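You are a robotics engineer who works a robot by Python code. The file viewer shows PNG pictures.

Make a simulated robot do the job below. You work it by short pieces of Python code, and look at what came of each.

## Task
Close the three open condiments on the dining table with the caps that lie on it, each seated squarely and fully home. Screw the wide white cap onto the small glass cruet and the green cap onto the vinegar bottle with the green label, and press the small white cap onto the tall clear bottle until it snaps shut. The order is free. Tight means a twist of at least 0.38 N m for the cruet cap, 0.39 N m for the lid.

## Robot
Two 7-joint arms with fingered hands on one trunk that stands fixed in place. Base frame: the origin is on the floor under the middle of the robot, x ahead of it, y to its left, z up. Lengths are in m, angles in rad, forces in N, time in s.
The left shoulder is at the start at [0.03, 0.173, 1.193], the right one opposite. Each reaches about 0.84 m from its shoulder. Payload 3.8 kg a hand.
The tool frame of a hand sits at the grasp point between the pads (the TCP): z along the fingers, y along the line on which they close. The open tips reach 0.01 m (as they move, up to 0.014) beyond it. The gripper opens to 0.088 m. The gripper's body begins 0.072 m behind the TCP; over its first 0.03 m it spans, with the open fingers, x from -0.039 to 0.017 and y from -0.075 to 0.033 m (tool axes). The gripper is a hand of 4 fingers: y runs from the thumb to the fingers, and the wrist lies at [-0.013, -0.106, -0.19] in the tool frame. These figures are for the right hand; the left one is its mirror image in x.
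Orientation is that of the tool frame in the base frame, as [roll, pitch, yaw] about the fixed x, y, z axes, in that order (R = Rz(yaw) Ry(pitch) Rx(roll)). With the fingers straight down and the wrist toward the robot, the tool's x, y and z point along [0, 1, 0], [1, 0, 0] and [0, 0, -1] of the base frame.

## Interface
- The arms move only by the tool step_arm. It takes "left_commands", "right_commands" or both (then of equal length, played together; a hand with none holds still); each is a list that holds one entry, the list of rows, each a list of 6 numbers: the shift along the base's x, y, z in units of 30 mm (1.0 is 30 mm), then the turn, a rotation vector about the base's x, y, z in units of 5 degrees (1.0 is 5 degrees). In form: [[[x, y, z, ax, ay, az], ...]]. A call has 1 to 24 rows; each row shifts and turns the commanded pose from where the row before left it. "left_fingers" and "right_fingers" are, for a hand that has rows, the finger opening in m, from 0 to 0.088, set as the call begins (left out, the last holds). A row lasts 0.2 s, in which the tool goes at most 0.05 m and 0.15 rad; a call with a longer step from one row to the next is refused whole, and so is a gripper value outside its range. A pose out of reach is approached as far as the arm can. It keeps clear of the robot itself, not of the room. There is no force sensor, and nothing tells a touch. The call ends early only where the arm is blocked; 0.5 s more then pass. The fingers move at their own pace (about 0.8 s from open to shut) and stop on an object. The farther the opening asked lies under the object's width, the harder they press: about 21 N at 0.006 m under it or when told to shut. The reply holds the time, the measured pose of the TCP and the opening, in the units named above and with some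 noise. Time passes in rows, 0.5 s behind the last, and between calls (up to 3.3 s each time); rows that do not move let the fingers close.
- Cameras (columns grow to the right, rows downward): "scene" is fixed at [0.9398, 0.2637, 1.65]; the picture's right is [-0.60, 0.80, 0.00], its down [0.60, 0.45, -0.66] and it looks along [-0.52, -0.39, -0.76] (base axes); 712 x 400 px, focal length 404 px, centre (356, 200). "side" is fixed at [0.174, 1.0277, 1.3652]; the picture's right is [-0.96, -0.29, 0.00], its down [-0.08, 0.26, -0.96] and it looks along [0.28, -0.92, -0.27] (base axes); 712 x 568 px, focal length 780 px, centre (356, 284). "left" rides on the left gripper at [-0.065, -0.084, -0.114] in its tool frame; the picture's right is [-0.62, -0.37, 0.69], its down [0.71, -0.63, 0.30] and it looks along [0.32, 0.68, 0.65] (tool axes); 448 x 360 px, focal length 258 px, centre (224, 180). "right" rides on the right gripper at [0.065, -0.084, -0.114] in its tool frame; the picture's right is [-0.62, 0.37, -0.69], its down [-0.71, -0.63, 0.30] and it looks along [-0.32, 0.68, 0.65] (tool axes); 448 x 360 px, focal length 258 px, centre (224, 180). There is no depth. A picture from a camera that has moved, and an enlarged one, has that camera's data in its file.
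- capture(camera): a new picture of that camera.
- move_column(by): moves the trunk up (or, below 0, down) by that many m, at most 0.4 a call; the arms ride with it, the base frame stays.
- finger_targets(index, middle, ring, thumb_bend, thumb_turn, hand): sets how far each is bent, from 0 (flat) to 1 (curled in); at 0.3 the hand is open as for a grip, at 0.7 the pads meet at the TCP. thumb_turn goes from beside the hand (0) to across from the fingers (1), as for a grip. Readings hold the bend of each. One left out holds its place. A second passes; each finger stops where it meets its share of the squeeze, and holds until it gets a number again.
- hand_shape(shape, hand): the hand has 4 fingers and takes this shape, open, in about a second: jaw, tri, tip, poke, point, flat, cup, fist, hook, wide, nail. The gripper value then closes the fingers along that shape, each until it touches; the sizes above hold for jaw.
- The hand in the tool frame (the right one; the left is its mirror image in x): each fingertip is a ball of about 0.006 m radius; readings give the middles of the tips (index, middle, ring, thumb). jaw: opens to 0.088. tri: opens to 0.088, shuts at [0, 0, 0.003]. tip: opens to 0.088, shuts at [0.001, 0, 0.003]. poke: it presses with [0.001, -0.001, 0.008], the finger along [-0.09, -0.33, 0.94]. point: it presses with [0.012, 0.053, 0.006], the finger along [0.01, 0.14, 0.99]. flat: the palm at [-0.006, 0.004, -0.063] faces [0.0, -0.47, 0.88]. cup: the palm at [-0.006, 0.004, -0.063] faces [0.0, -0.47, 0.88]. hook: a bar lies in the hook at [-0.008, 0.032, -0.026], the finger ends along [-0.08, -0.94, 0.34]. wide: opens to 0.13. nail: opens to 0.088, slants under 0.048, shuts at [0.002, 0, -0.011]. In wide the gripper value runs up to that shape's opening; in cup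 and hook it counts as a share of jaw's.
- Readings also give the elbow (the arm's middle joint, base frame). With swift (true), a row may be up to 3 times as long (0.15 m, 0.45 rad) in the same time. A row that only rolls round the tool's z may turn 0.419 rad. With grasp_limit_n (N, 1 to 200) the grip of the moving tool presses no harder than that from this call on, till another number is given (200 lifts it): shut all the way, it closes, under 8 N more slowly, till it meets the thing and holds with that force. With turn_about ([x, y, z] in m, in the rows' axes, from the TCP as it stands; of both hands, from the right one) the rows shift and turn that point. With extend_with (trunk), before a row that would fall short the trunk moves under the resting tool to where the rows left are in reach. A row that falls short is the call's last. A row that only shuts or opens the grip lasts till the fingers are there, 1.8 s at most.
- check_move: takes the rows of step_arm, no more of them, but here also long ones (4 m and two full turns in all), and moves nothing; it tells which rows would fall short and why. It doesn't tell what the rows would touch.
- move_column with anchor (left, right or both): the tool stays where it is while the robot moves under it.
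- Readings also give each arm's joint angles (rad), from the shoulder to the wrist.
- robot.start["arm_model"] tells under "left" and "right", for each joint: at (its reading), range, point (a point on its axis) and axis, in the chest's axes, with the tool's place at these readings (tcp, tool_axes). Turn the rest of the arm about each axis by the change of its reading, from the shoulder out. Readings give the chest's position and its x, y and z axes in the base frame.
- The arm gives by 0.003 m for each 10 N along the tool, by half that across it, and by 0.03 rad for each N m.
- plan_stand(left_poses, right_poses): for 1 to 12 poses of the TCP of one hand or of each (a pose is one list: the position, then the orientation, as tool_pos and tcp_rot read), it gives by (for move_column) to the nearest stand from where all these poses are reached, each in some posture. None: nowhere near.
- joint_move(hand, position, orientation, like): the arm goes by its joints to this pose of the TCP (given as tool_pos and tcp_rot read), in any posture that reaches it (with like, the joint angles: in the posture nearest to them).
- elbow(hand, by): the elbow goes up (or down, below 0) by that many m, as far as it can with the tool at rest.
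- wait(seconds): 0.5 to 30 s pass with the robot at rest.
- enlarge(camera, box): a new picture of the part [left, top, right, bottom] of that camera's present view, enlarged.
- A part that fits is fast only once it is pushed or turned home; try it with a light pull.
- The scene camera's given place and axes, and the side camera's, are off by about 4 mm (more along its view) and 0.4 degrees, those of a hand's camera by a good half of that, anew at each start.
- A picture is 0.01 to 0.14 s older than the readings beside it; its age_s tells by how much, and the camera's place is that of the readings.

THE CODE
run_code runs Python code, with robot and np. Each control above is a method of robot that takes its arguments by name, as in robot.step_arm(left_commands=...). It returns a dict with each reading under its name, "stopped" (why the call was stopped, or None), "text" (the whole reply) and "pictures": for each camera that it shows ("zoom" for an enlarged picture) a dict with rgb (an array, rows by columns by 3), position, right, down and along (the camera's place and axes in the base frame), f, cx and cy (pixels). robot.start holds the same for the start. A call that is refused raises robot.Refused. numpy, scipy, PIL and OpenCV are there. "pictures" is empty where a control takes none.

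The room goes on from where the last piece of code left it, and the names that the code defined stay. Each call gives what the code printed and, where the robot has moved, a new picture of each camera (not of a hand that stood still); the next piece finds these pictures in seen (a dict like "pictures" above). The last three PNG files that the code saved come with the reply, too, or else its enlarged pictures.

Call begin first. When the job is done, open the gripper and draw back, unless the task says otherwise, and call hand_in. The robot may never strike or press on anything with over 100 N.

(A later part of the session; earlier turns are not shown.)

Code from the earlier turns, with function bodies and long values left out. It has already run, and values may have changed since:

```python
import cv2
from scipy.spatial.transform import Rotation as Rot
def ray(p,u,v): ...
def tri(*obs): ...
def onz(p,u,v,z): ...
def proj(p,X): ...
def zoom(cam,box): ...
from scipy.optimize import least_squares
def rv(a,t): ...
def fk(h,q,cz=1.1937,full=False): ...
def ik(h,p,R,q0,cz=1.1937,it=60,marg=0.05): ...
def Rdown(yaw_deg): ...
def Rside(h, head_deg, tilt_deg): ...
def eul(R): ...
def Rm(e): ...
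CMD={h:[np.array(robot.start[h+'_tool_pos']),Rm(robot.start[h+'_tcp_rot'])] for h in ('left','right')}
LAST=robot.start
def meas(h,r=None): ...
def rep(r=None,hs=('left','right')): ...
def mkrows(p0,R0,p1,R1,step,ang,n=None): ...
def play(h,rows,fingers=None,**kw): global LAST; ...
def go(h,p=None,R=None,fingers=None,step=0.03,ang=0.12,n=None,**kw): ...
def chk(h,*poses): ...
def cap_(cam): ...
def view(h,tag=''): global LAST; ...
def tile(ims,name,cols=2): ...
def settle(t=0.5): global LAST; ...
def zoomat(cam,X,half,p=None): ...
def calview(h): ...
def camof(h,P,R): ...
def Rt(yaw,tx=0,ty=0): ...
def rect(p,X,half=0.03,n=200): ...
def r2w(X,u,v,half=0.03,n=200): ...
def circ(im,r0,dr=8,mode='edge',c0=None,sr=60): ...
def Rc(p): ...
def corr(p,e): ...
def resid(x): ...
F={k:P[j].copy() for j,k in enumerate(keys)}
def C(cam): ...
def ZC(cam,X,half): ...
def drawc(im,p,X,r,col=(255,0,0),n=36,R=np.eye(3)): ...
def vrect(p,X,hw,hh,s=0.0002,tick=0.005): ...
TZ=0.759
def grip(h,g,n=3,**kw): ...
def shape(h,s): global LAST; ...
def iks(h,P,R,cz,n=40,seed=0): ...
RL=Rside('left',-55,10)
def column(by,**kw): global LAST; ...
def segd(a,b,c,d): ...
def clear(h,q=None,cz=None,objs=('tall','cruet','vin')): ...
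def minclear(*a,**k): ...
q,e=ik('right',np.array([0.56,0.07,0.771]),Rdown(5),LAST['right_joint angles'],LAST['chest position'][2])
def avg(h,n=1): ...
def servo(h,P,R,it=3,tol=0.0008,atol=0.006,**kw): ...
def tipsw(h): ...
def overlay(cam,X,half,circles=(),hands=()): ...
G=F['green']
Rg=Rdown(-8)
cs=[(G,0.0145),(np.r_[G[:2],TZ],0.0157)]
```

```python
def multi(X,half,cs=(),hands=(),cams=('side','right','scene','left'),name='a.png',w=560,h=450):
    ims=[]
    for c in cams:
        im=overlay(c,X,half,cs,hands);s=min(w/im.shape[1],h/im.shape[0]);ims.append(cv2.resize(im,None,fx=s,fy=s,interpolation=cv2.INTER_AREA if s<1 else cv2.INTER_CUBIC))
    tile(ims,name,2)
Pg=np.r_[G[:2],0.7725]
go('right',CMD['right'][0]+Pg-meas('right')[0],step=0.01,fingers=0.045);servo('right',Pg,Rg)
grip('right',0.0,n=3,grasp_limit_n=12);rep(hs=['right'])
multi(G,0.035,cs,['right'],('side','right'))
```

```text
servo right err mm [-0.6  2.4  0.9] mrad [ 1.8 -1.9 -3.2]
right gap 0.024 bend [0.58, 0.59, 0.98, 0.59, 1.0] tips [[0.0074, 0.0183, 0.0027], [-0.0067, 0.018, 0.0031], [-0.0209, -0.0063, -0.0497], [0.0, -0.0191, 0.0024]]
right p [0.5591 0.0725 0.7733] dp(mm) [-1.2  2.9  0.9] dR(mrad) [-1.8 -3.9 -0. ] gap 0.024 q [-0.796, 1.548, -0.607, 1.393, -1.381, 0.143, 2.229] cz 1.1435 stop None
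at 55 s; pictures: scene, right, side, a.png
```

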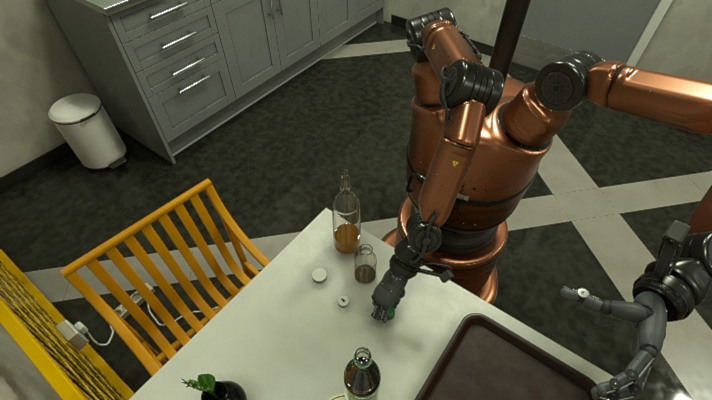

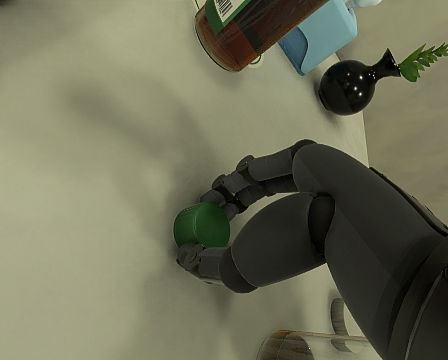

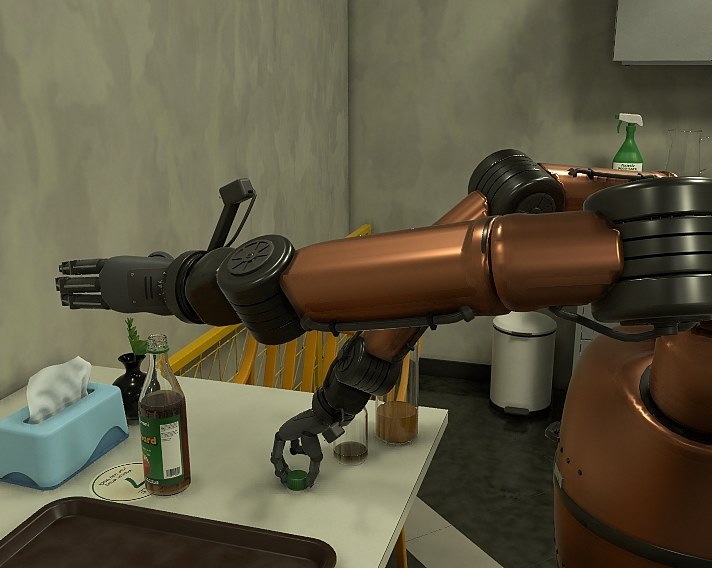

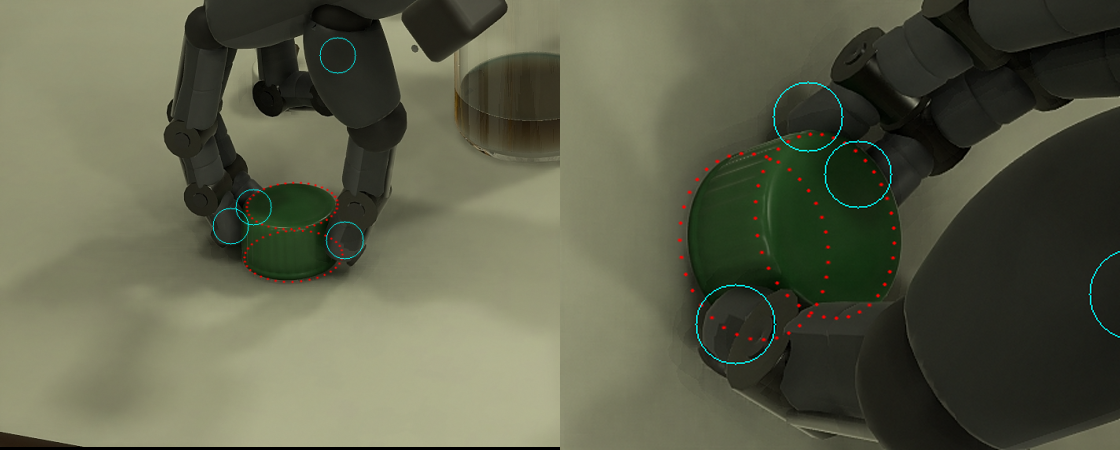

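```python
go('right',CMD['right'][0]+[0,0,0.03],step=0.008);rep(hs=['right'])
go('right',[0.56,0.07,1.02],Rdown(10));rep(hs=['right'])
def short(h):
    p,R=meas(h);print('cmd',(CMD[h][0]*1000).round(1),'meas',(p*1000).round(1),'dR',(Rot.from_matrix(R@CMD[h][1].T).as_rotvec()*1000).round(1),'el',LAST[h+'_elbow'],LAST[h+'_joint angles'])
for d in ([0,0,0],[0,0,0],[0,.001,0],[0,.001,0],[0,.001,0],[0,-.001,0],[0,-.001,0],[0,-.001,0],[.001,0,0],[.001,0,0],[0,0,-.001],[0,0,-.001]):
    go('right',CMD['right'][0]+d,n=2);short('right')
settle();short('right')
multi(meas('right')[0],0.035,[],['right'],('scene','right'))
```

```text
right p [0.5604 0.0704 0.8018] dp(mm) [ 0.1  0.8 -0.6] dR(mrad) [-1.8 -3.9  2. ] gap 0.0234 q [-0.791, 1.452, -0.564, 1.445, -1.354, 0.182, 2.136] cz 1.1435 stop None
right p [0.5612 0.0693 1.0213] dp(mm) [ 1.2 -0.7  1.3] dR(mrad) [ 2.1 -0.2 -2.3] gap 0.0234 q [-0.532, 0.829, -0.079, 1.602, -1.11, 0.443, 1.169] cz 1.1436 stop None
cmd [ 560.   70. 1020.] meas [ 561.7   70.3 1020.5] dR [ 1.9  0.9 -2.3] el [0.2576, -0.1156, 1.3697] [-0.532, 0.831, -0.079, 1.6, -1.108, 0.443, 1.169]
cmd [ 560.   70. 1020.] meas [ 561.7   70.4 1020.3] dR [ 1.9  0.9 -2.3] el [0.2576, -0.1156, 1.3697] [-0.532, 0.831, -0.079, 1.6, -1.108, 0.443, 1.171]
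cmd [ 560.   71. 1020.] meas [ 561.    71.2 1021.2] dR [ 1.9  0.9 -2.3] el [0.2576, -0.1156, 1.3697] [-0.534, 0.831, -0.077, 1.599, -1.108, 0.445, 1.171]
cmd [ 560.   72. 1020.] meas [ 560.1   72.4 1020.4] dR [ 1.9  0.9 -2.3] el [0.2582, -0.1152, 1.3661] [-0.538, 0.833, -0.079, 1.599, -1.108, 0.445, 1.173]
cmd [ 560.   73. 1020.] meas [ 561.2   74.3 1021.5] dR [ 1.9  0.9 -2.3] el [0.2564, -0.112, 1.3669] [-0.538, 0.836, -0.075, 1.592, -1.105, 0.45, 1.169]
cmd [ 560.   72. 1020.] meas [ 560.9   72.7 1020.5] dR [ 1.9  0.9 -2.3] el [0.2564, -0.112, 1.3669] [-0.538, 0.836, -0.079, 1.595, -1.107, 0.447, 1.173]
cmd [ 560.   71. 1020.] meas [ 560.1   71.5 1019.9] dR [ 1.9  0.9 -2.3] el [0.2572, -0.117, 1.3673] [-0.538, 0.834, -0.08, 1.599, -1.108, 0.443, 1.175]
cmd [ 560.   70. 1020.] meas [ 560.3   69.8 1020.9] dR [ 2.1 -0.2 -2.3] el [0.2586, -0.1149, 1.368] [-0.538, 0.831, -0.08, 1.6, -1.108, 0.443, 1.175]
cmd [ 561.   70. 1020.] meas [ 560.8   70.8 1021.1] dR [ 1.9  0.9 -2.3] el [0.2558, -0.116, 1.3675] [-0.534, 0.833, -0.079, 1.599, -1.108, 0.443, 1.171]
cmd [ 562.   70. 1020.] meas [ 561.2   71.  1021.6] dR [ 1.9  0.9 -2.3] el [0.2558, -0.116, 1.3675] [-0.532, 0.833, -0.077, 1.597, -1.107, 0.445, 1.168]
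cmd [ 562.   70. 1019.] meas [ 562.1   71.  1020. ] dR [ 1.9  0.9 -2.3] el [0.2569, -0.1142, 1.3662] [-0.532, 0.836, -0.079, 1.593, -1.107, 0.443, 1.169]
cmd [ 562.   70. 1018.] meas [ 563.4   70.8 1018.1] dR [ 1.9  0.9 -2.3] el [0.2565, -0.118, 1.365] [-0.532, 0.838, -0.082, 1.595, -1.108, 0.44, 1.171]
cmd [ 562.   70. 1018.] meas [ 563.5   70.8 1018. ] dR [ 1.9  0.9 -2.3] el [0.2565, -0.118, 1.365] [-0.532, 0.838, -0.082, 1.595, -1.108, 0.44, 1.171]
at 66 s; pictures: scene, right, side, a.png
```

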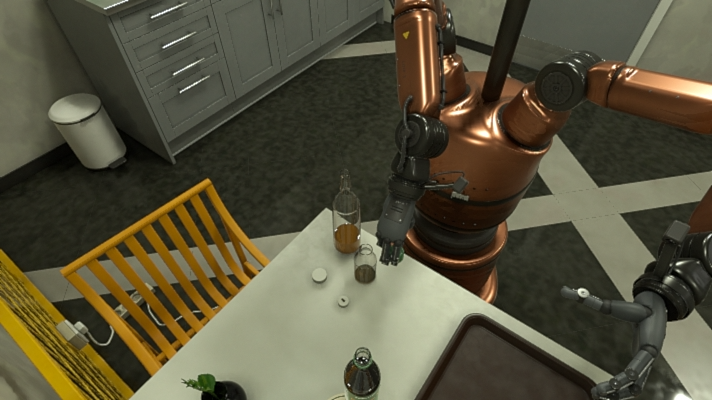

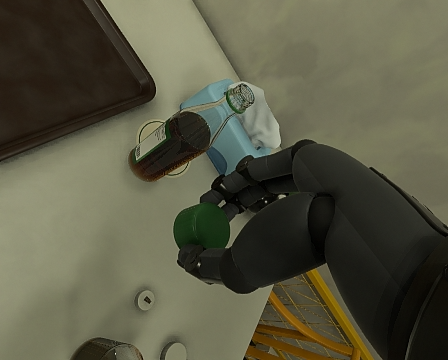

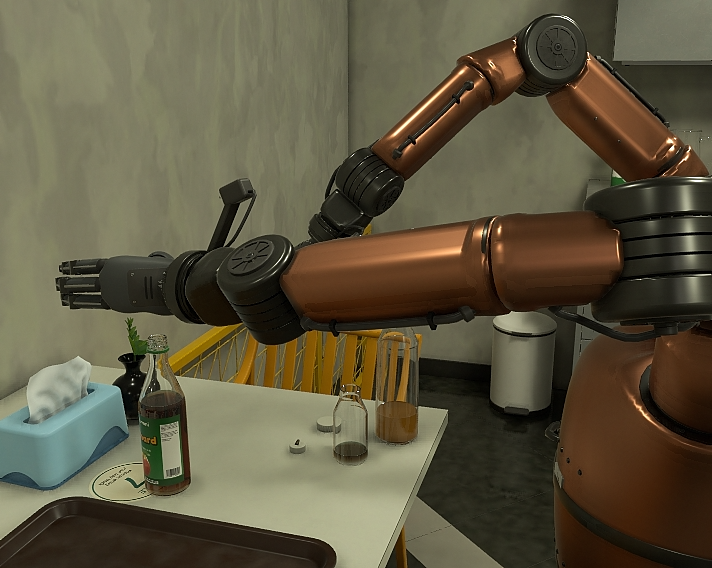

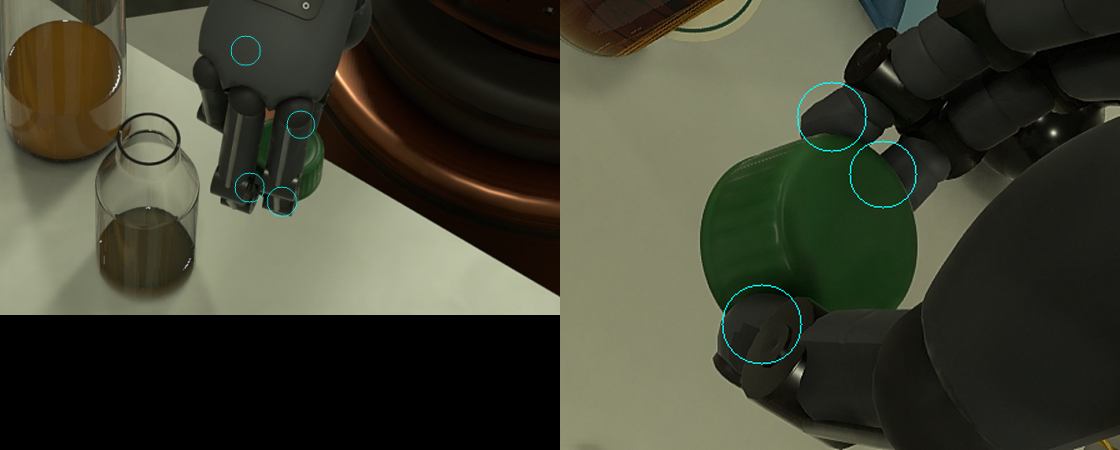

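```python
go('right',[0.54,0.0,1.14],Rdown(30))
V=F['vin'].copy();RL=Rside('left',-55,8)
def holdpose(X,R,z,depth=0.006):
    return np.r_[X[:2],z]+R[:,2]*depth
PL=holdpose(V,RL,0.866)
pre=PL-RL[:,2]*0.085
chk('left',(pre+[-0.03,0.04,0.1],RL),(pre,RL),(PL,RL))
go('left',pre+[-0.03,0.04,0.1],RL,fingers=0.105);go('left',pre,step=0.02);rep()
cs=[(V,0.012),(np.r_[V[:2],0.866],0.033),(np.r_[V[:2],TZ],0.031)]
multi(np.r_[V[:2],0.87],0.13,cs,['left'])
```

```text
every row is in reach
left fingertips at the last pose, as now bent (base frame): [[0.794, 0.16, 0.871], [0.794, 0.161, 0.857], [0.791, 0.166, 0.844], [0.694, 0.091, 0.866]]
left p [0.6973 0.1912 0.8758] dp(mm) [-0.9 -0.  -1.2] dR(mrad) [ 2.6 -1.7 -1.3] gap 0.1048 q [1.023, 1.963, 1.48, 1.227, 0.223, -0.002, -0.997] cz 1.1436 stop None
right p [0.5397 0.0021 1.1382] dp(mm) [-0.3  2.1 -1.8] dR(mrad) [-3.4 -0.1  3.6] gap 0.023 q [-0.091, 0.532, 0.393, 1.634, -0.721, 0.597, 0.278] cz 1.1436 stop None
at 71 s; pictures: scene, right, left, side, a.png
```

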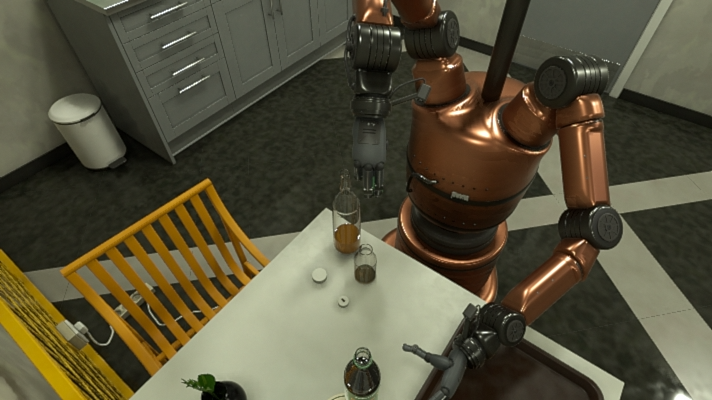

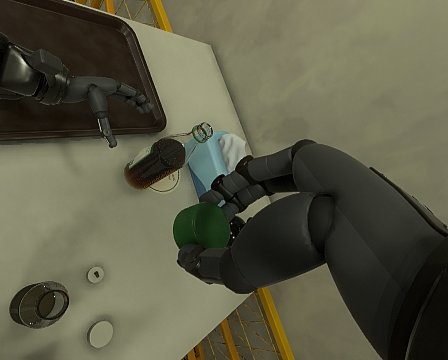

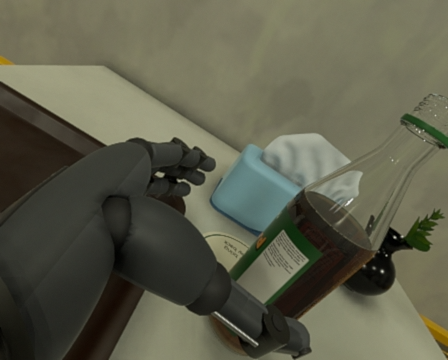

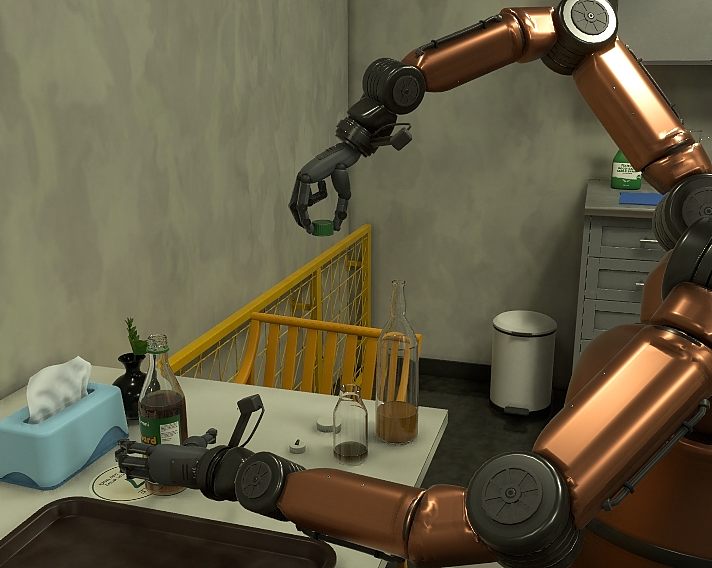

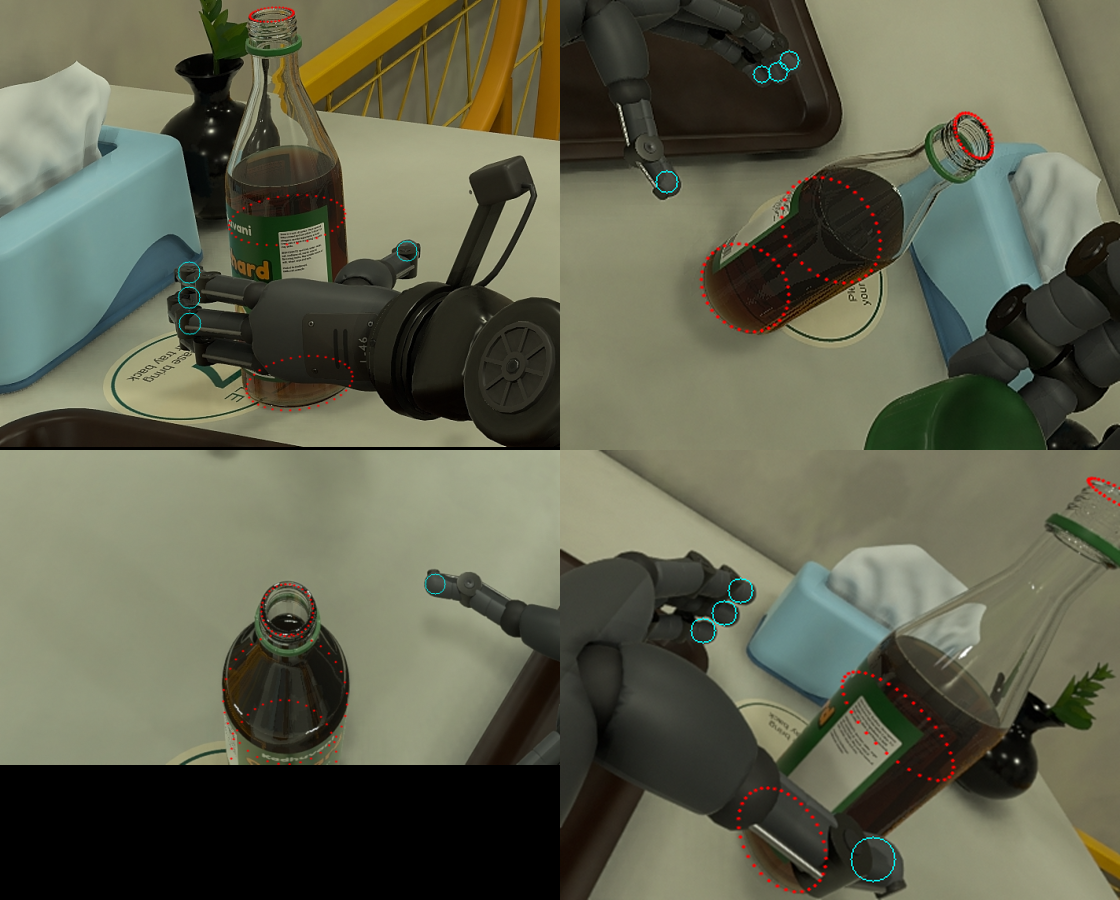

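```python
go('left',PL,step=0.012);rep(hs=['left'])
grip('left',0.075);grip('left',0.0,grasp_limit_n=6);grip('left',0.0,grasp_limit_n=200);rep(hs=['left'])
multi(np.r_[V[:2],0.88],0.13,cs,['left'])
```

```text
left p [0.7466 0.1229 0.8627] dp(mm) [ 0.1  0.6 -2.5] dR(mrad) [ 2.6 -1.7 -1.3] gap 0.1048 q [0.735, 2.065, 1.648, 0.925, 0.159, 0.04, -1.04] cz 1.1436 stop None
left gap 0.0743 bend [0.36, 0.36, 0.36, 0.37, 0.98] tips [[-0.005, 0.0432, 0.0046], [0.0082, 0.0439, 0.0035], [0.023, 0.0437, 0.0002], [0.0002, -0.0445, 0.0011]]
left gap 0.0603 bend [0.43, 0.43, 0.43, 0.43, 0.99] tips [[-0.0052, 0.0347, 0.004], [0.0091, 0.036, 0.0026], [0.0237, 0.0358, -0.0003], [-0.0013, -0.0365, 0.0034]]
left gap 0.0569 bend [0.44, 0.44, 0.44, 0.46, 0.99] tips [[-0.0052, 0.0347, 0.004], [0.0096, 0.0347, 0.0026], [0.023, 0.0352, 0.0002], [0.0, -0.0351, 0.0029]]
left p [0.7467 0.1226 0.8628] dp(mm) [ 0.2  0.3 -2.4] dR(mrad) [ 5.5 -0.6 -1.3] gap 0.0569 q [0.735, 2.065, 1.649, 0.925, 0.157, 0.04, -1.042] cz 1.1436 stop None
at 78 s; pictures: scene, left, side, a.png
```

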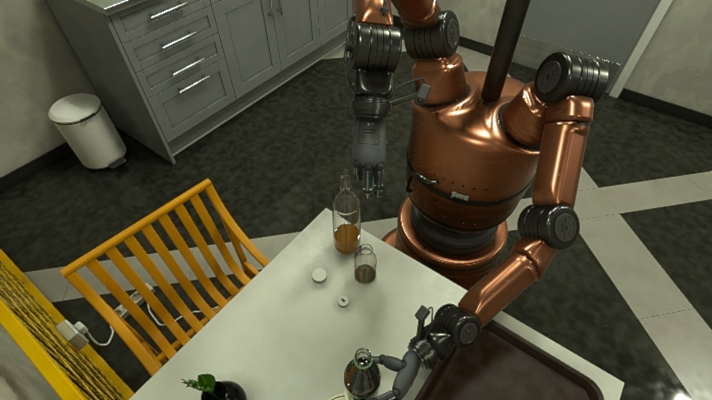

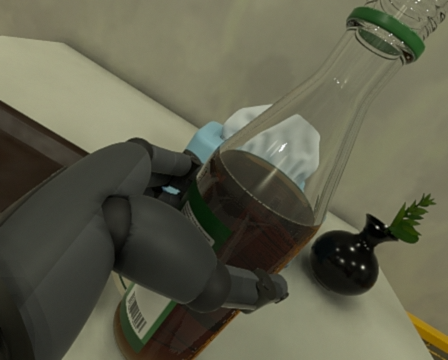

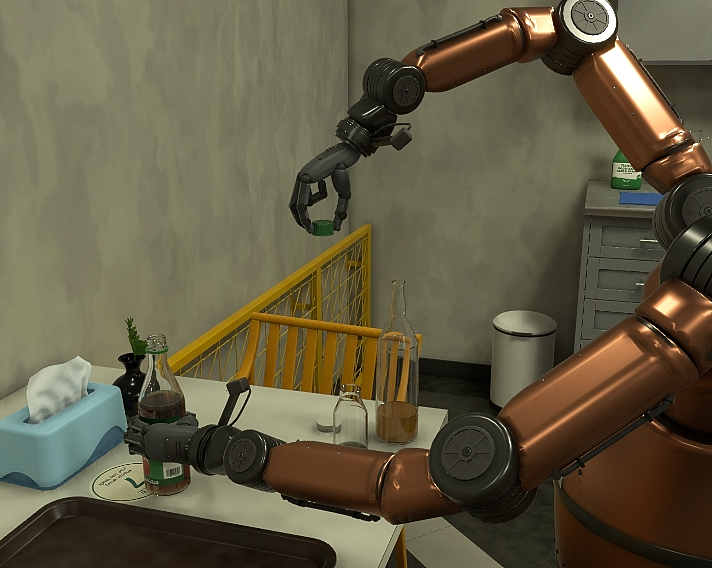

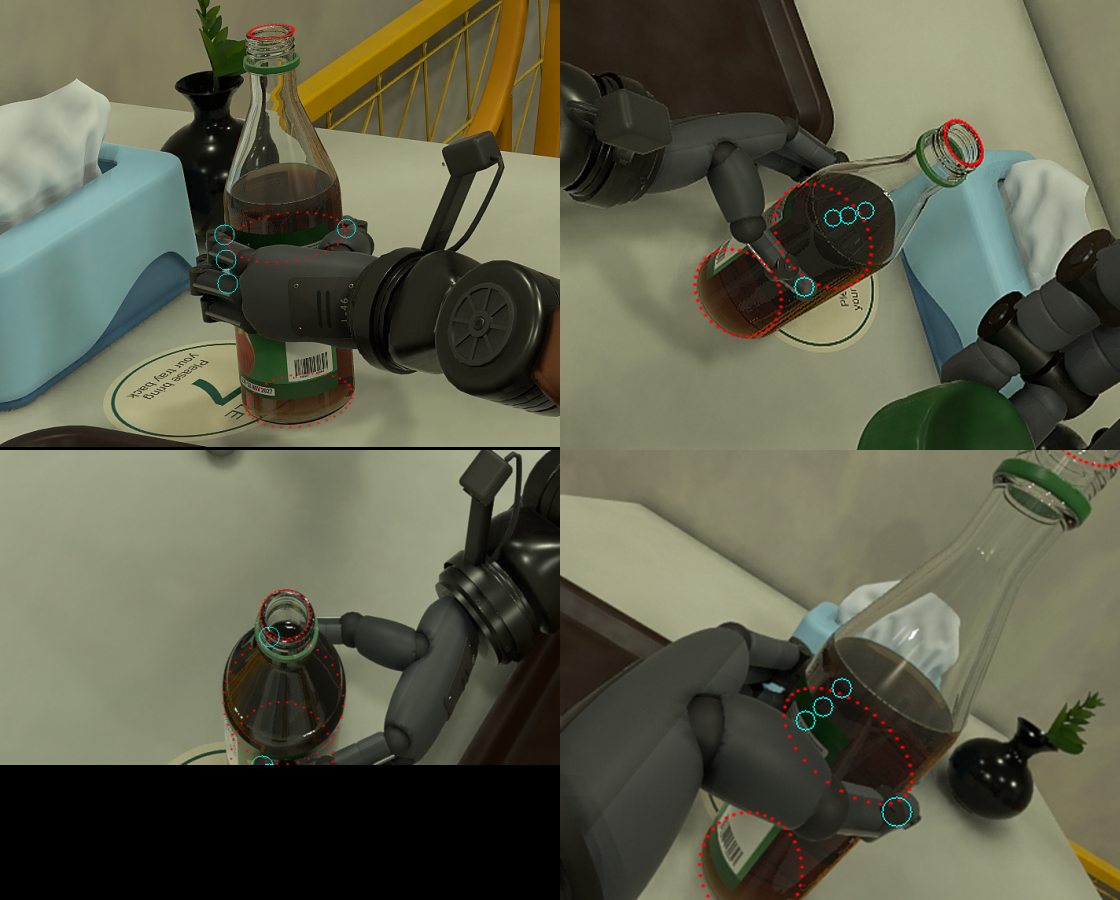

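```python
VIN_HOME=(CMD['left'][0].copy(),CMD['left'][1].copy())
go('left',CMD['left'][0]+[0,0,0.018],step=0.005);rep(hs=['left']);grip('left',None,1)
cs=[(V+[0,0,0.018],0.012),(np.r_[V[:2],TZ+0.018],0.031)]
multi(np.r_[V[:2],0.89],0.14,cs,['left'],('side','right'))
```

```text
left p [0.7472 0.1243 0.8796] dp(mm) [ 0.7  2.  -3.6] dR(mrad) [ 2.4  0.4 -0.1] gap 0.051 q [0.756, 2.04, 1.63, 0.99, 0.169, -0.01, -1.023] cz 1.1438 stop None
left gap 0.0509 bend [0.47, 0.45, 0.44, 0.49, 1.0] tips [[-0.0042, 0.032, 0.0033], [0.01, 0.0332, 0.0034], [0.0223, 0.0348, -0.0001], [0.0006, -0.0334, 0.0022]]
at 79 s; pictures: scene, left, side, a.png
```

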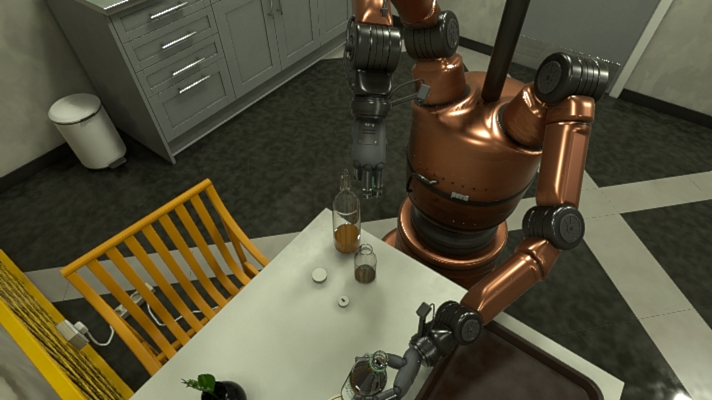

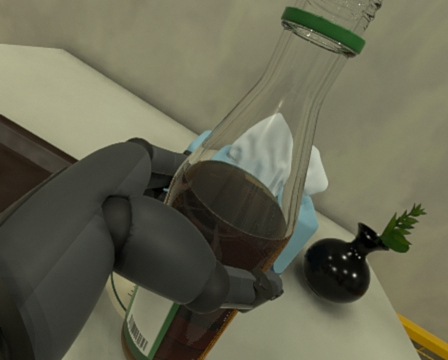

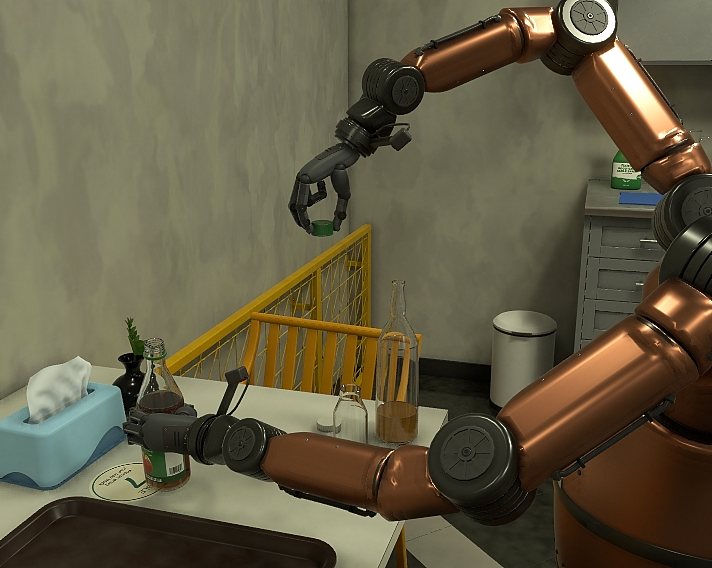

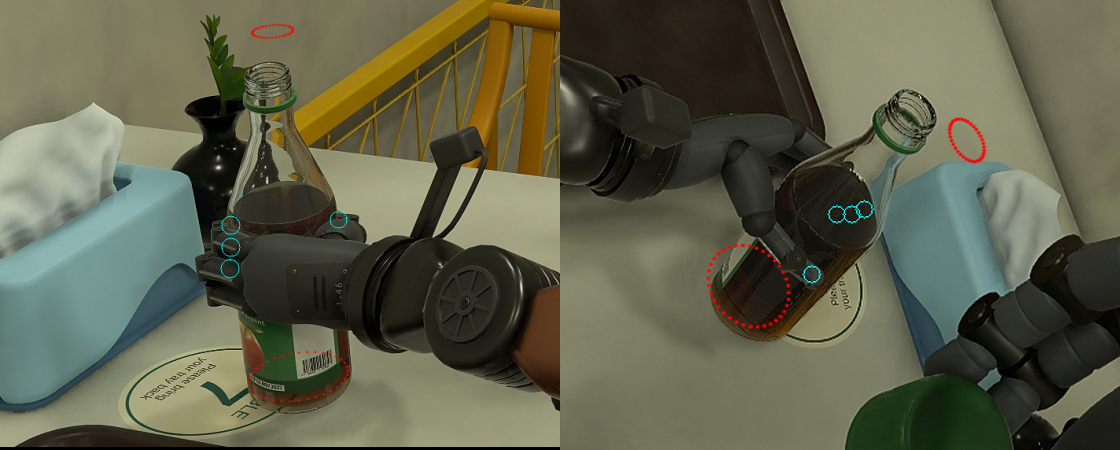

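```python
Xm=V+[0,0.02,0.005];Xb=np.r_[V[:2],TZ+0.01]
zs=[ZC('side',Xm,0.04),ZC('right',Xm,0.04),ZC('scene',Xm,0.04),ZC('side',Xb,0.05),ZC('right',Xb,0.05)]
def grid(im,st=50):
    im=im.copy()
    for u in range(0,im.shape[1],st): cv2.line(im,(u,0),(u,6),(255,255,0));cv2.putText(im,str(u),(u+2,16),0,0.33,(255,255,0))
    for v in range(0,im.shape[0],st): cv2.line(im,(0,v),(6,v),(255,255,0));cv2.putText(im,str(v),(8,v+4),0,0.33,(255,255,0))
    return im
tile([grid(zs[0]['rgb']),grid(zs[1]['rgb'])],'a.png');tile([grid(zs[3]['rgb']),grid(zs[4]['rgb'])],'b.png');tile([grid(zs[2]['rgb'])],'c.png',1)
```

```text
at 79 s; pictures: a.png, b.png, c.png
```

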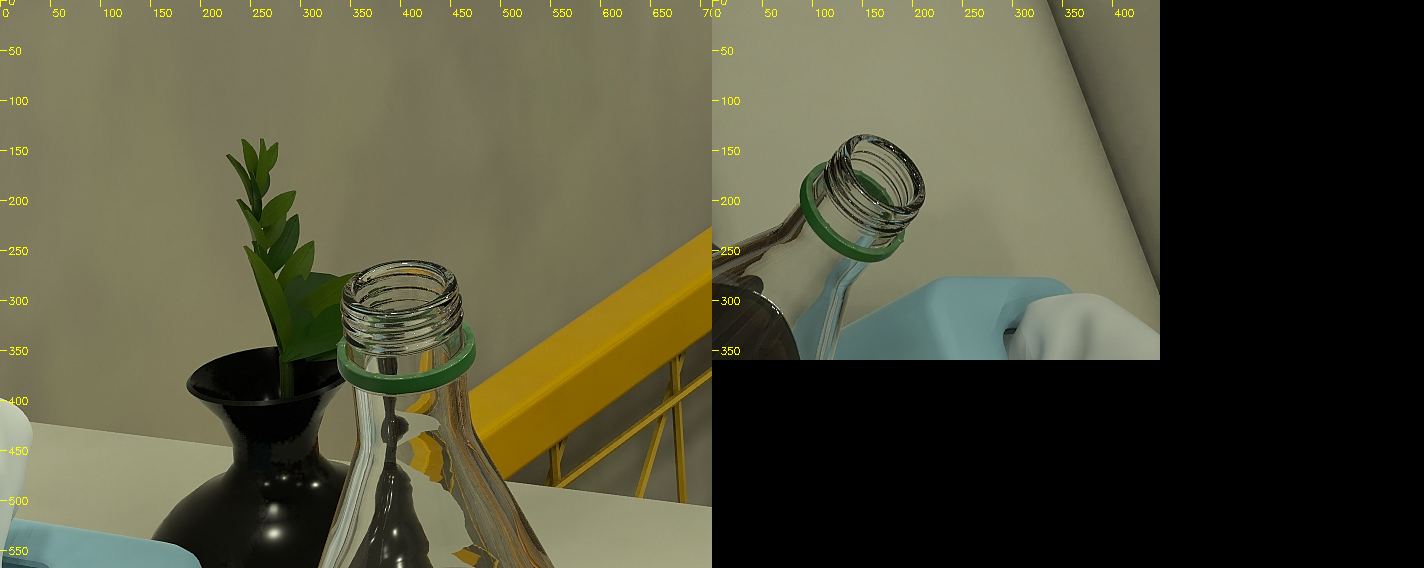

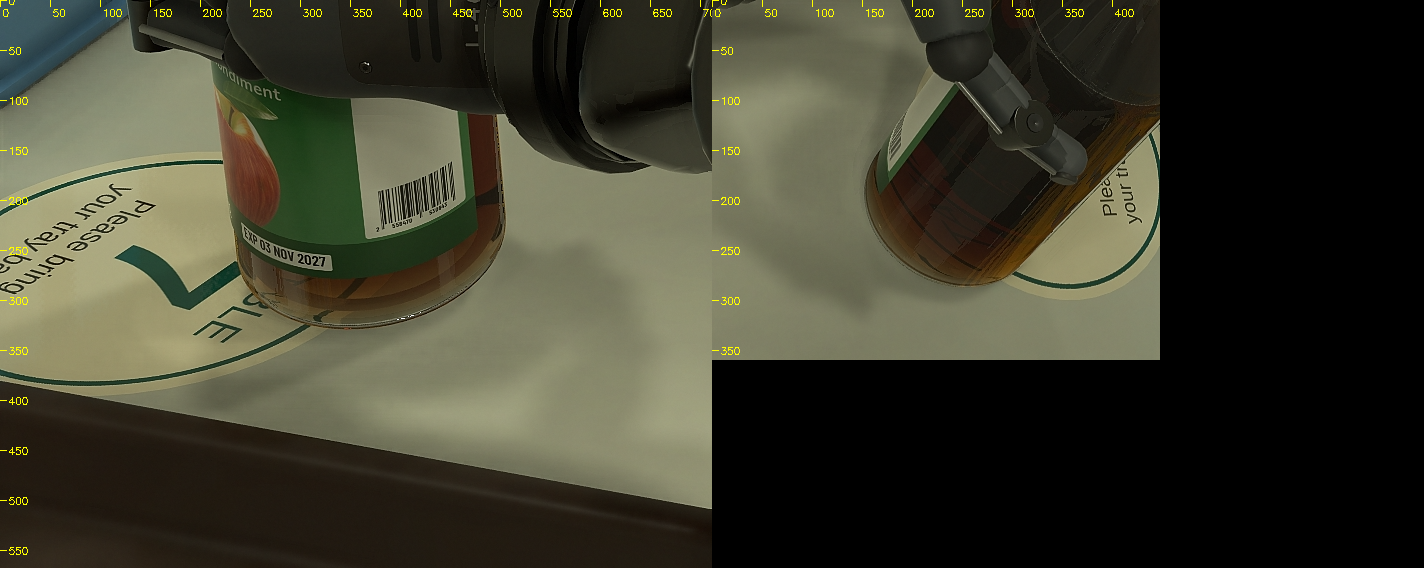

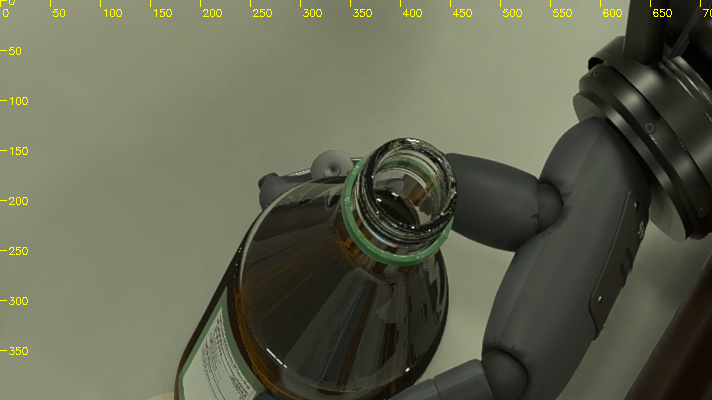

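```python
m,e=tri((zs[0],401,287),(zs[1],172,172),(zs[2],411,185));print(m,e)
# silhouette-based: cylinder axis fit with the mouth fixed
def silres(z,pts,m,a,r):
    out=[]
    for u,v in pts:
        o,d=ray(z,u,v);n=np.cross(d,a);n/=np.linalg.norm(n);out.append(abs((o-m)@n)-r)
    return out
def f(x):
    a=np.array([x[0],x[1],1]);a/=np.linalg.norm(a)
    return silres(zs[3],[(214,85),(235,245),(499,120),(505,215)],m,a,x[2])+silres(zs[4],[(447,122),(305,262),(170,142),(205,97)],m,a,x[2])
o2=least_squares(f,[0,0.1,0.033]);a=np.array([o2.x[0],o2.x[1],1]);a/=np.linalg.norm(a);print(o2.x,o2.fun,'tilt',np.degrees(np.arccos(a[2])),'base',m-a*0.234)
p,R=meas('left');print('axis in tool',R.T@a,'mouth in tool',R.T@(m-p), 'axis at x=0',R.T@(m-p)-(R.T@a)*(R.T@(m-p))[0]/(R.T@a)[0])
```

```text
[0.7313 0.1536 0.9953] [0.0005, 0.0006, 0.0007]
[-0.0738  0.1566  0.0329] [ 0.0005  0.      0.0006  0.      0.0007 -0.001  -0.     -0.0008] tilt 9.81909051897125 base [0.7483 0.1175 0.7648]
axis in tool [-0.9517  0.03   -0.3056] mouth in tool [-0.1098  0.0041 -0.0496] axis at x=0 [-0.      0.0006 -0.0144]
at 79 s; pictures: none, as the robot has not moved
```

```python
def pivot(h,c,w,n,**kw):
    p0,R0=CMD[h][0].copy(),CMD[h][1].copy();rows=[];pp,RR=p0,R0
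    for i in range(1,n+1):
        Q=Rot.from_rotvec(np.array(w)*i/n).as_matrix();p1=c+Q@(p0-c);R1=Q@R0
        rows+=mkrows(pp,RR,p1,R1,9,9,1);pp,RR=p1,R1
    return rows
hd=np.r_[a[:2],0]/np.linalg.norm(a[:2]);edge=np.r_[(m-a*0.234)[:2]+0.03*hd[:2],TZ]
w=np.cross(a,[0,0,1]);w=w/np.linalg.norm(w)*np.arccos(a[2])
rows=pivot('left',edge,w,10);t=robot.check_move(left_commands=[rows])['text'];print(t)
if t.startswith('every'):
    play('left',rows);rep(hs=['left'])
V2=np.r_[edge[:2]-0.03*hd[:2],V[2]];print(V2)
cs=[(V2,0.012),(np.r_[V2[:2],TZ],0.031)]
multi(np.r_[V[:2],0.88],0.14,cs,['left'])
```

```text
every row is in reach
left fingertips at the last pose, as now bent (base frame): [[0.784, 0.119, 0.88], [0.783, 0.124, 0.867], [0.781, 0.13, 0.856], [0.729, 0.084, 0.874]]
left p [0.7546 0.1045 0.8761] dp(mm) [-0.8  1.1 -1. ] dR(mrad) [-1.6  0.6 -2.9] gap 0.0502 q [0.7, 1.962, 1.536, 1.009, 0.178, -0.171, -1.019] cz 1.1438 stop None
[0.7483 0.1175 0.9929]
at 82 s; pictures: scene, left, side, a.png
```

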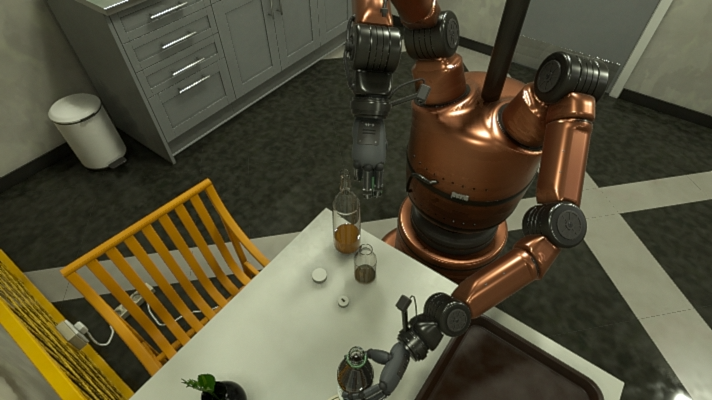

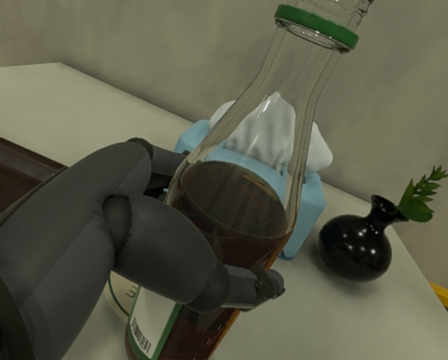

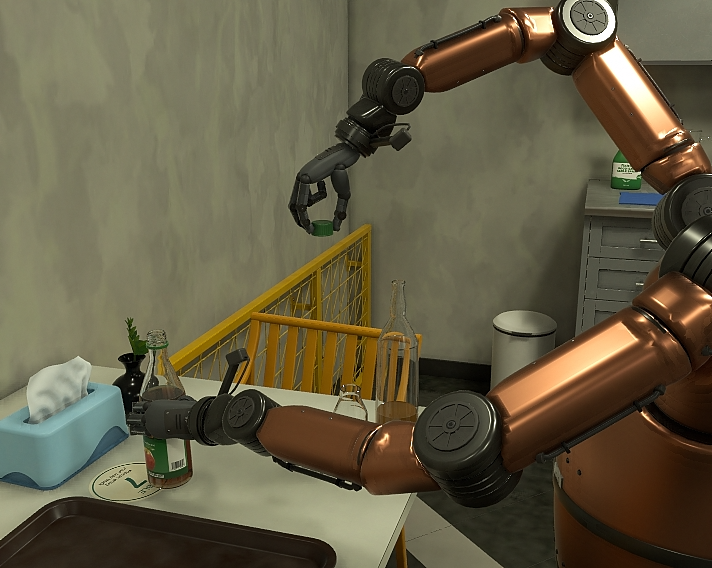

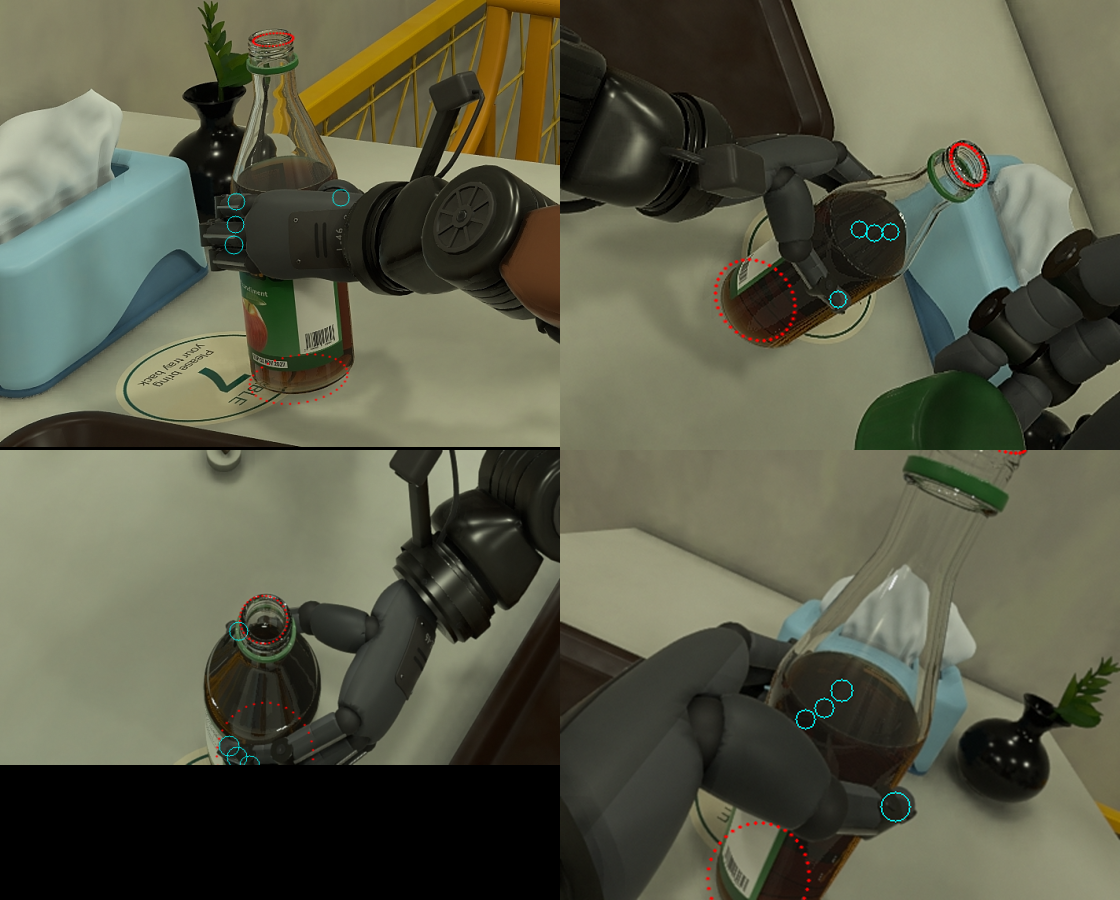

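```python
Xm=V2+[0,0,0.003];Xb=np.r_[V2[:2],TZ+0.02]
zs=[ZC('side',Xm,0.04),ZC('right',Xm,0.04),ZC('scene',Xm,0.04),ZC('side',Xb,0.06),ZC('right',Xb,0.06)]
tile([grid(zs[0]['rgb']),grid(zs[1]['rgb'])],'a.png');tile([grid(zs[3]['rgb']),grid(zs[4]['rgb'])],'b.png');tile([grid(zs[2]['rgb'])],'c.png',1)
```

```text
at 82 s; pictures: a.png, b.png, c.png
```

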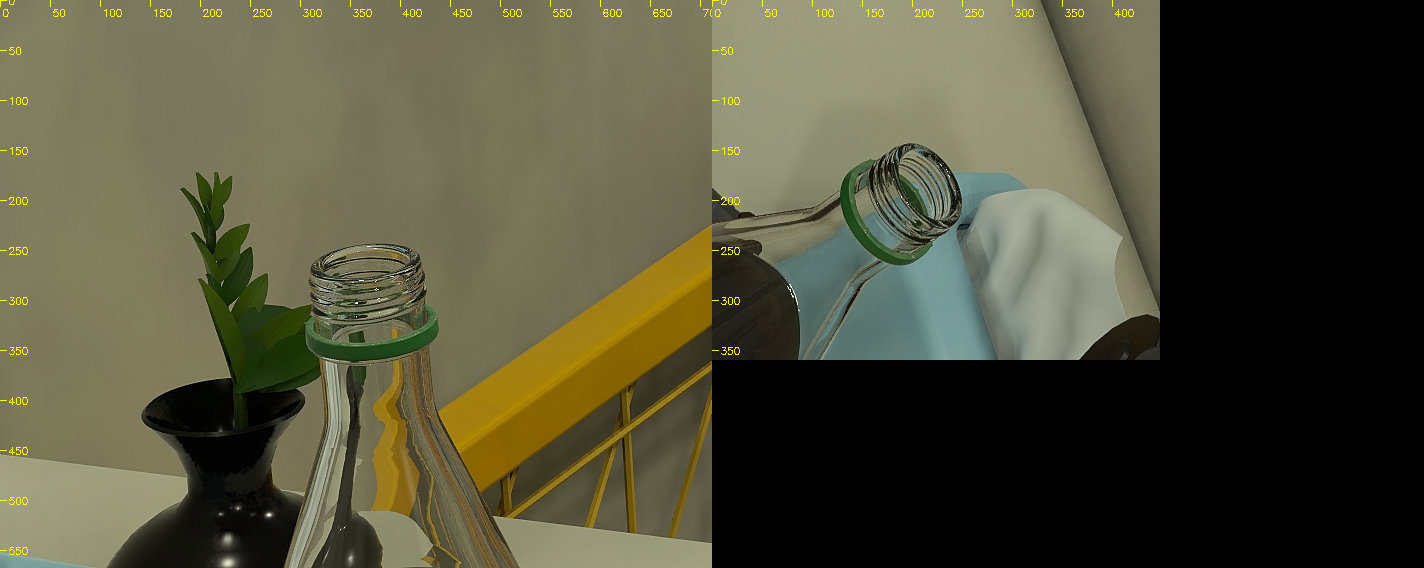

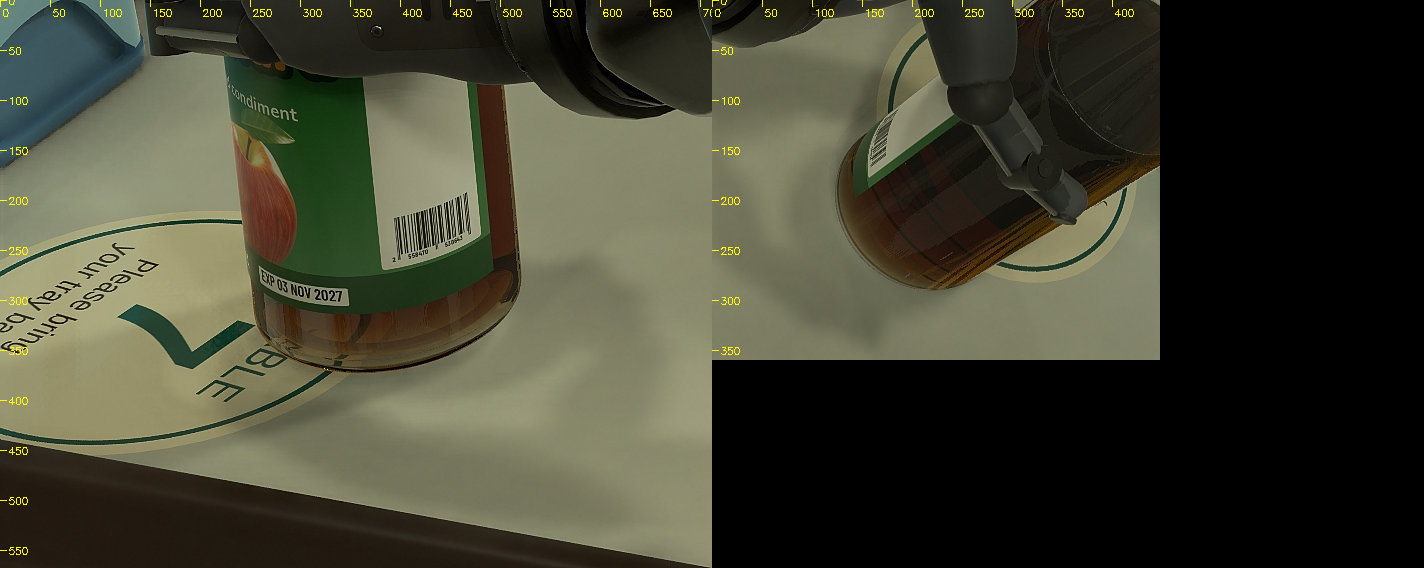

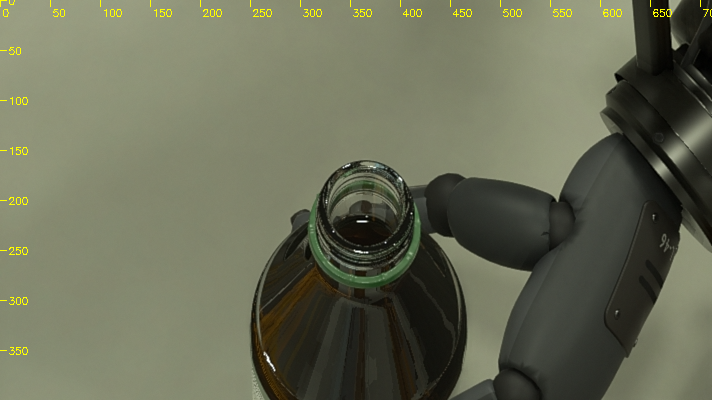

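```python
m,e=tri((zs[0],366,264),(zs[1],211,187),(zs[2],366,207));print(m,e)
def f(x):
    a=np.array([x[0],x[1],1]);a/=np.linalg.norm(a)
    return silres(zs[3],[(227,85),(252,290),(504,95),(520,260)],m,a,x[2])+silres(zs[4],[(447,166),(262,276),(150,131),(225,80)],m,a,x[2])
o2=least_squares(f,[0,0.1,0.033]);a=np.array([o2.x[0],o2.x[1],1]);a/=np.linalg.norm(a);print(o2.x,o2.fun,'tilt',np.degrees(np.arccos(a[2])),'base',m-a*0.234)
p,R=meas('left');print('axis in tool',R.T@a,'mouth in tool',R.T@(m-p), 'axis at x=0',R.T@(m-p)-(R.T@a)*(R.T@(m-p))[0]/(R.T@a)[0])
print(LAST['left_fingertips'],LAST['left_bend'])
```

```text
[0.7485 0.1187 0.9948] [0.0009, 0.0008, 0.0007]
[0.001  0.0304 0.033 ] [ 0.0005 -0.0003 -0.0003  0.0002  0.0002 -0.0001  0.0011 -0.0013] tilt 1.7415962312238524 base [0.7483 0.1116 0.7609]
axis in tool [-0.9444  0.0456 -0.3256] mouth in tool [-0.1084  0.0063 -0.0503] axis at x=0 [ 0.      0.0011 -0.0129]
[[-0.0042, 0.032, 0.0033], [0.01, 0.0332, 0.0034], [0.0223, 0.0348, -0.0001], [-0.0004, -0.0333, 0.0023]] [0.47, 0.46, 0.44, 0.49, 1.0]
at 82 s; pictures: none, as the robot has not moved
```

```python
go('left',CMD['left'][0]+[0,-0.002,-0.002],n=3)
grip('left',0.0,grasp_limit_n=5);grip('left',0.07);grip('left',0.105,grasp_limit_n=200)
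go('left',CMD['left'][0]-CMD['left'][1][:,2]*0.02,step=0.01)
column(-0.05,anchor='both');rep()
def findring(X,r,cams=('scene','right'),half=0.025,sr=50,mode='ring',show='c.png',dr=2):
    ims=[];obs=[]
    for c in cams:
        z=ZC(c,X,half)
        if z is None: continue
        im=rect(z,X);u,v,rr=circ(im,r/0.0003,dr,mode,sr=sr);W=r2w(X,u,v);obs.append((z,*proj(z,W)));print(c,W,round(rr*0.6,1))
        for t in np.linspace(0,2*np.pi,24): cv2.circle(im,(int(round(u+rr*np.cos(t))),int(round(v+rr*np.sin(t)))),1,(255,0,0),-1)
        ims.append(cv2.resize(im,None,fx=2,fy=2,interpolation=cv2.INTER_CUBIC))
    if show: tile(ims,show,len(ims))
    if len(obs)>1:
        t=tri(*obs);print('tri',t);return t[0]
    return W
V2=findring(np.array([0.7483,0.113,0.9929]),0.0113,('scene','right','side'))
```

```text
left gap 0.0543 bend [0.45, 0.45, 0.44, 0.46, 1.0] tips [[-0.0039, 0.0328, 0.0029], [0.0091, 0.0332, 0.0025], [0.0249, 0.0346, -0.0006], [0.0011, -0.0343, 0.002]]
left gap 0.0684 bend [0.38, 0.38, 0.38, 0.4, 0.99] tips [[-0.0058, 0.0416, 0.003], [0.0088, 0.0409, 0.003], [0.0242, 0.0417, 0.0003], [0.0, -0.0415, 0.0017]]
left gap 0.1041 bend [0.24, 0.25, 0.23, 0.01, 1.0] tips [[-0.0049, 0.0582, -0.0032], [0.0087, 0.0577, -0.0018], [0.0227, 0.0595, -0.0038], [0.0, -0.0584, -0.0032]]
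left p [0.7444 0.1184 0.8804] dp(mm) [ 0.1  1.4 -0.8] dR(mrad) [ 0.1  1.6 -1.9] gap 0.1041 q [0.778, 1.845, 1.485, 1.215, 0.288, -0.302, -1.019] cz 1.096 stop None
right p [0.5406 0.0009 1.1389] dp(mm) [ 0.6  0.9 -1.1] dR(mrad) [-1.7  0.9  6.6] gap 0.0231 q [-0.096, 0.503, 0.443, 1.525, -0.653, 0.735, 0.209] cz 1.096 stop None
scene [0.7473 0.1115 0.9929] 23.3
right [0.7333 0.1062 0.9929] 22.4
side [0.7475 0.1121 0.9929] 23.4
tri (array([0.7458, 0.1099, 0.9883]), [0.0005, 0.0048, 0.0048])
at 89 s; pictures: scene, left, side, c.png
```

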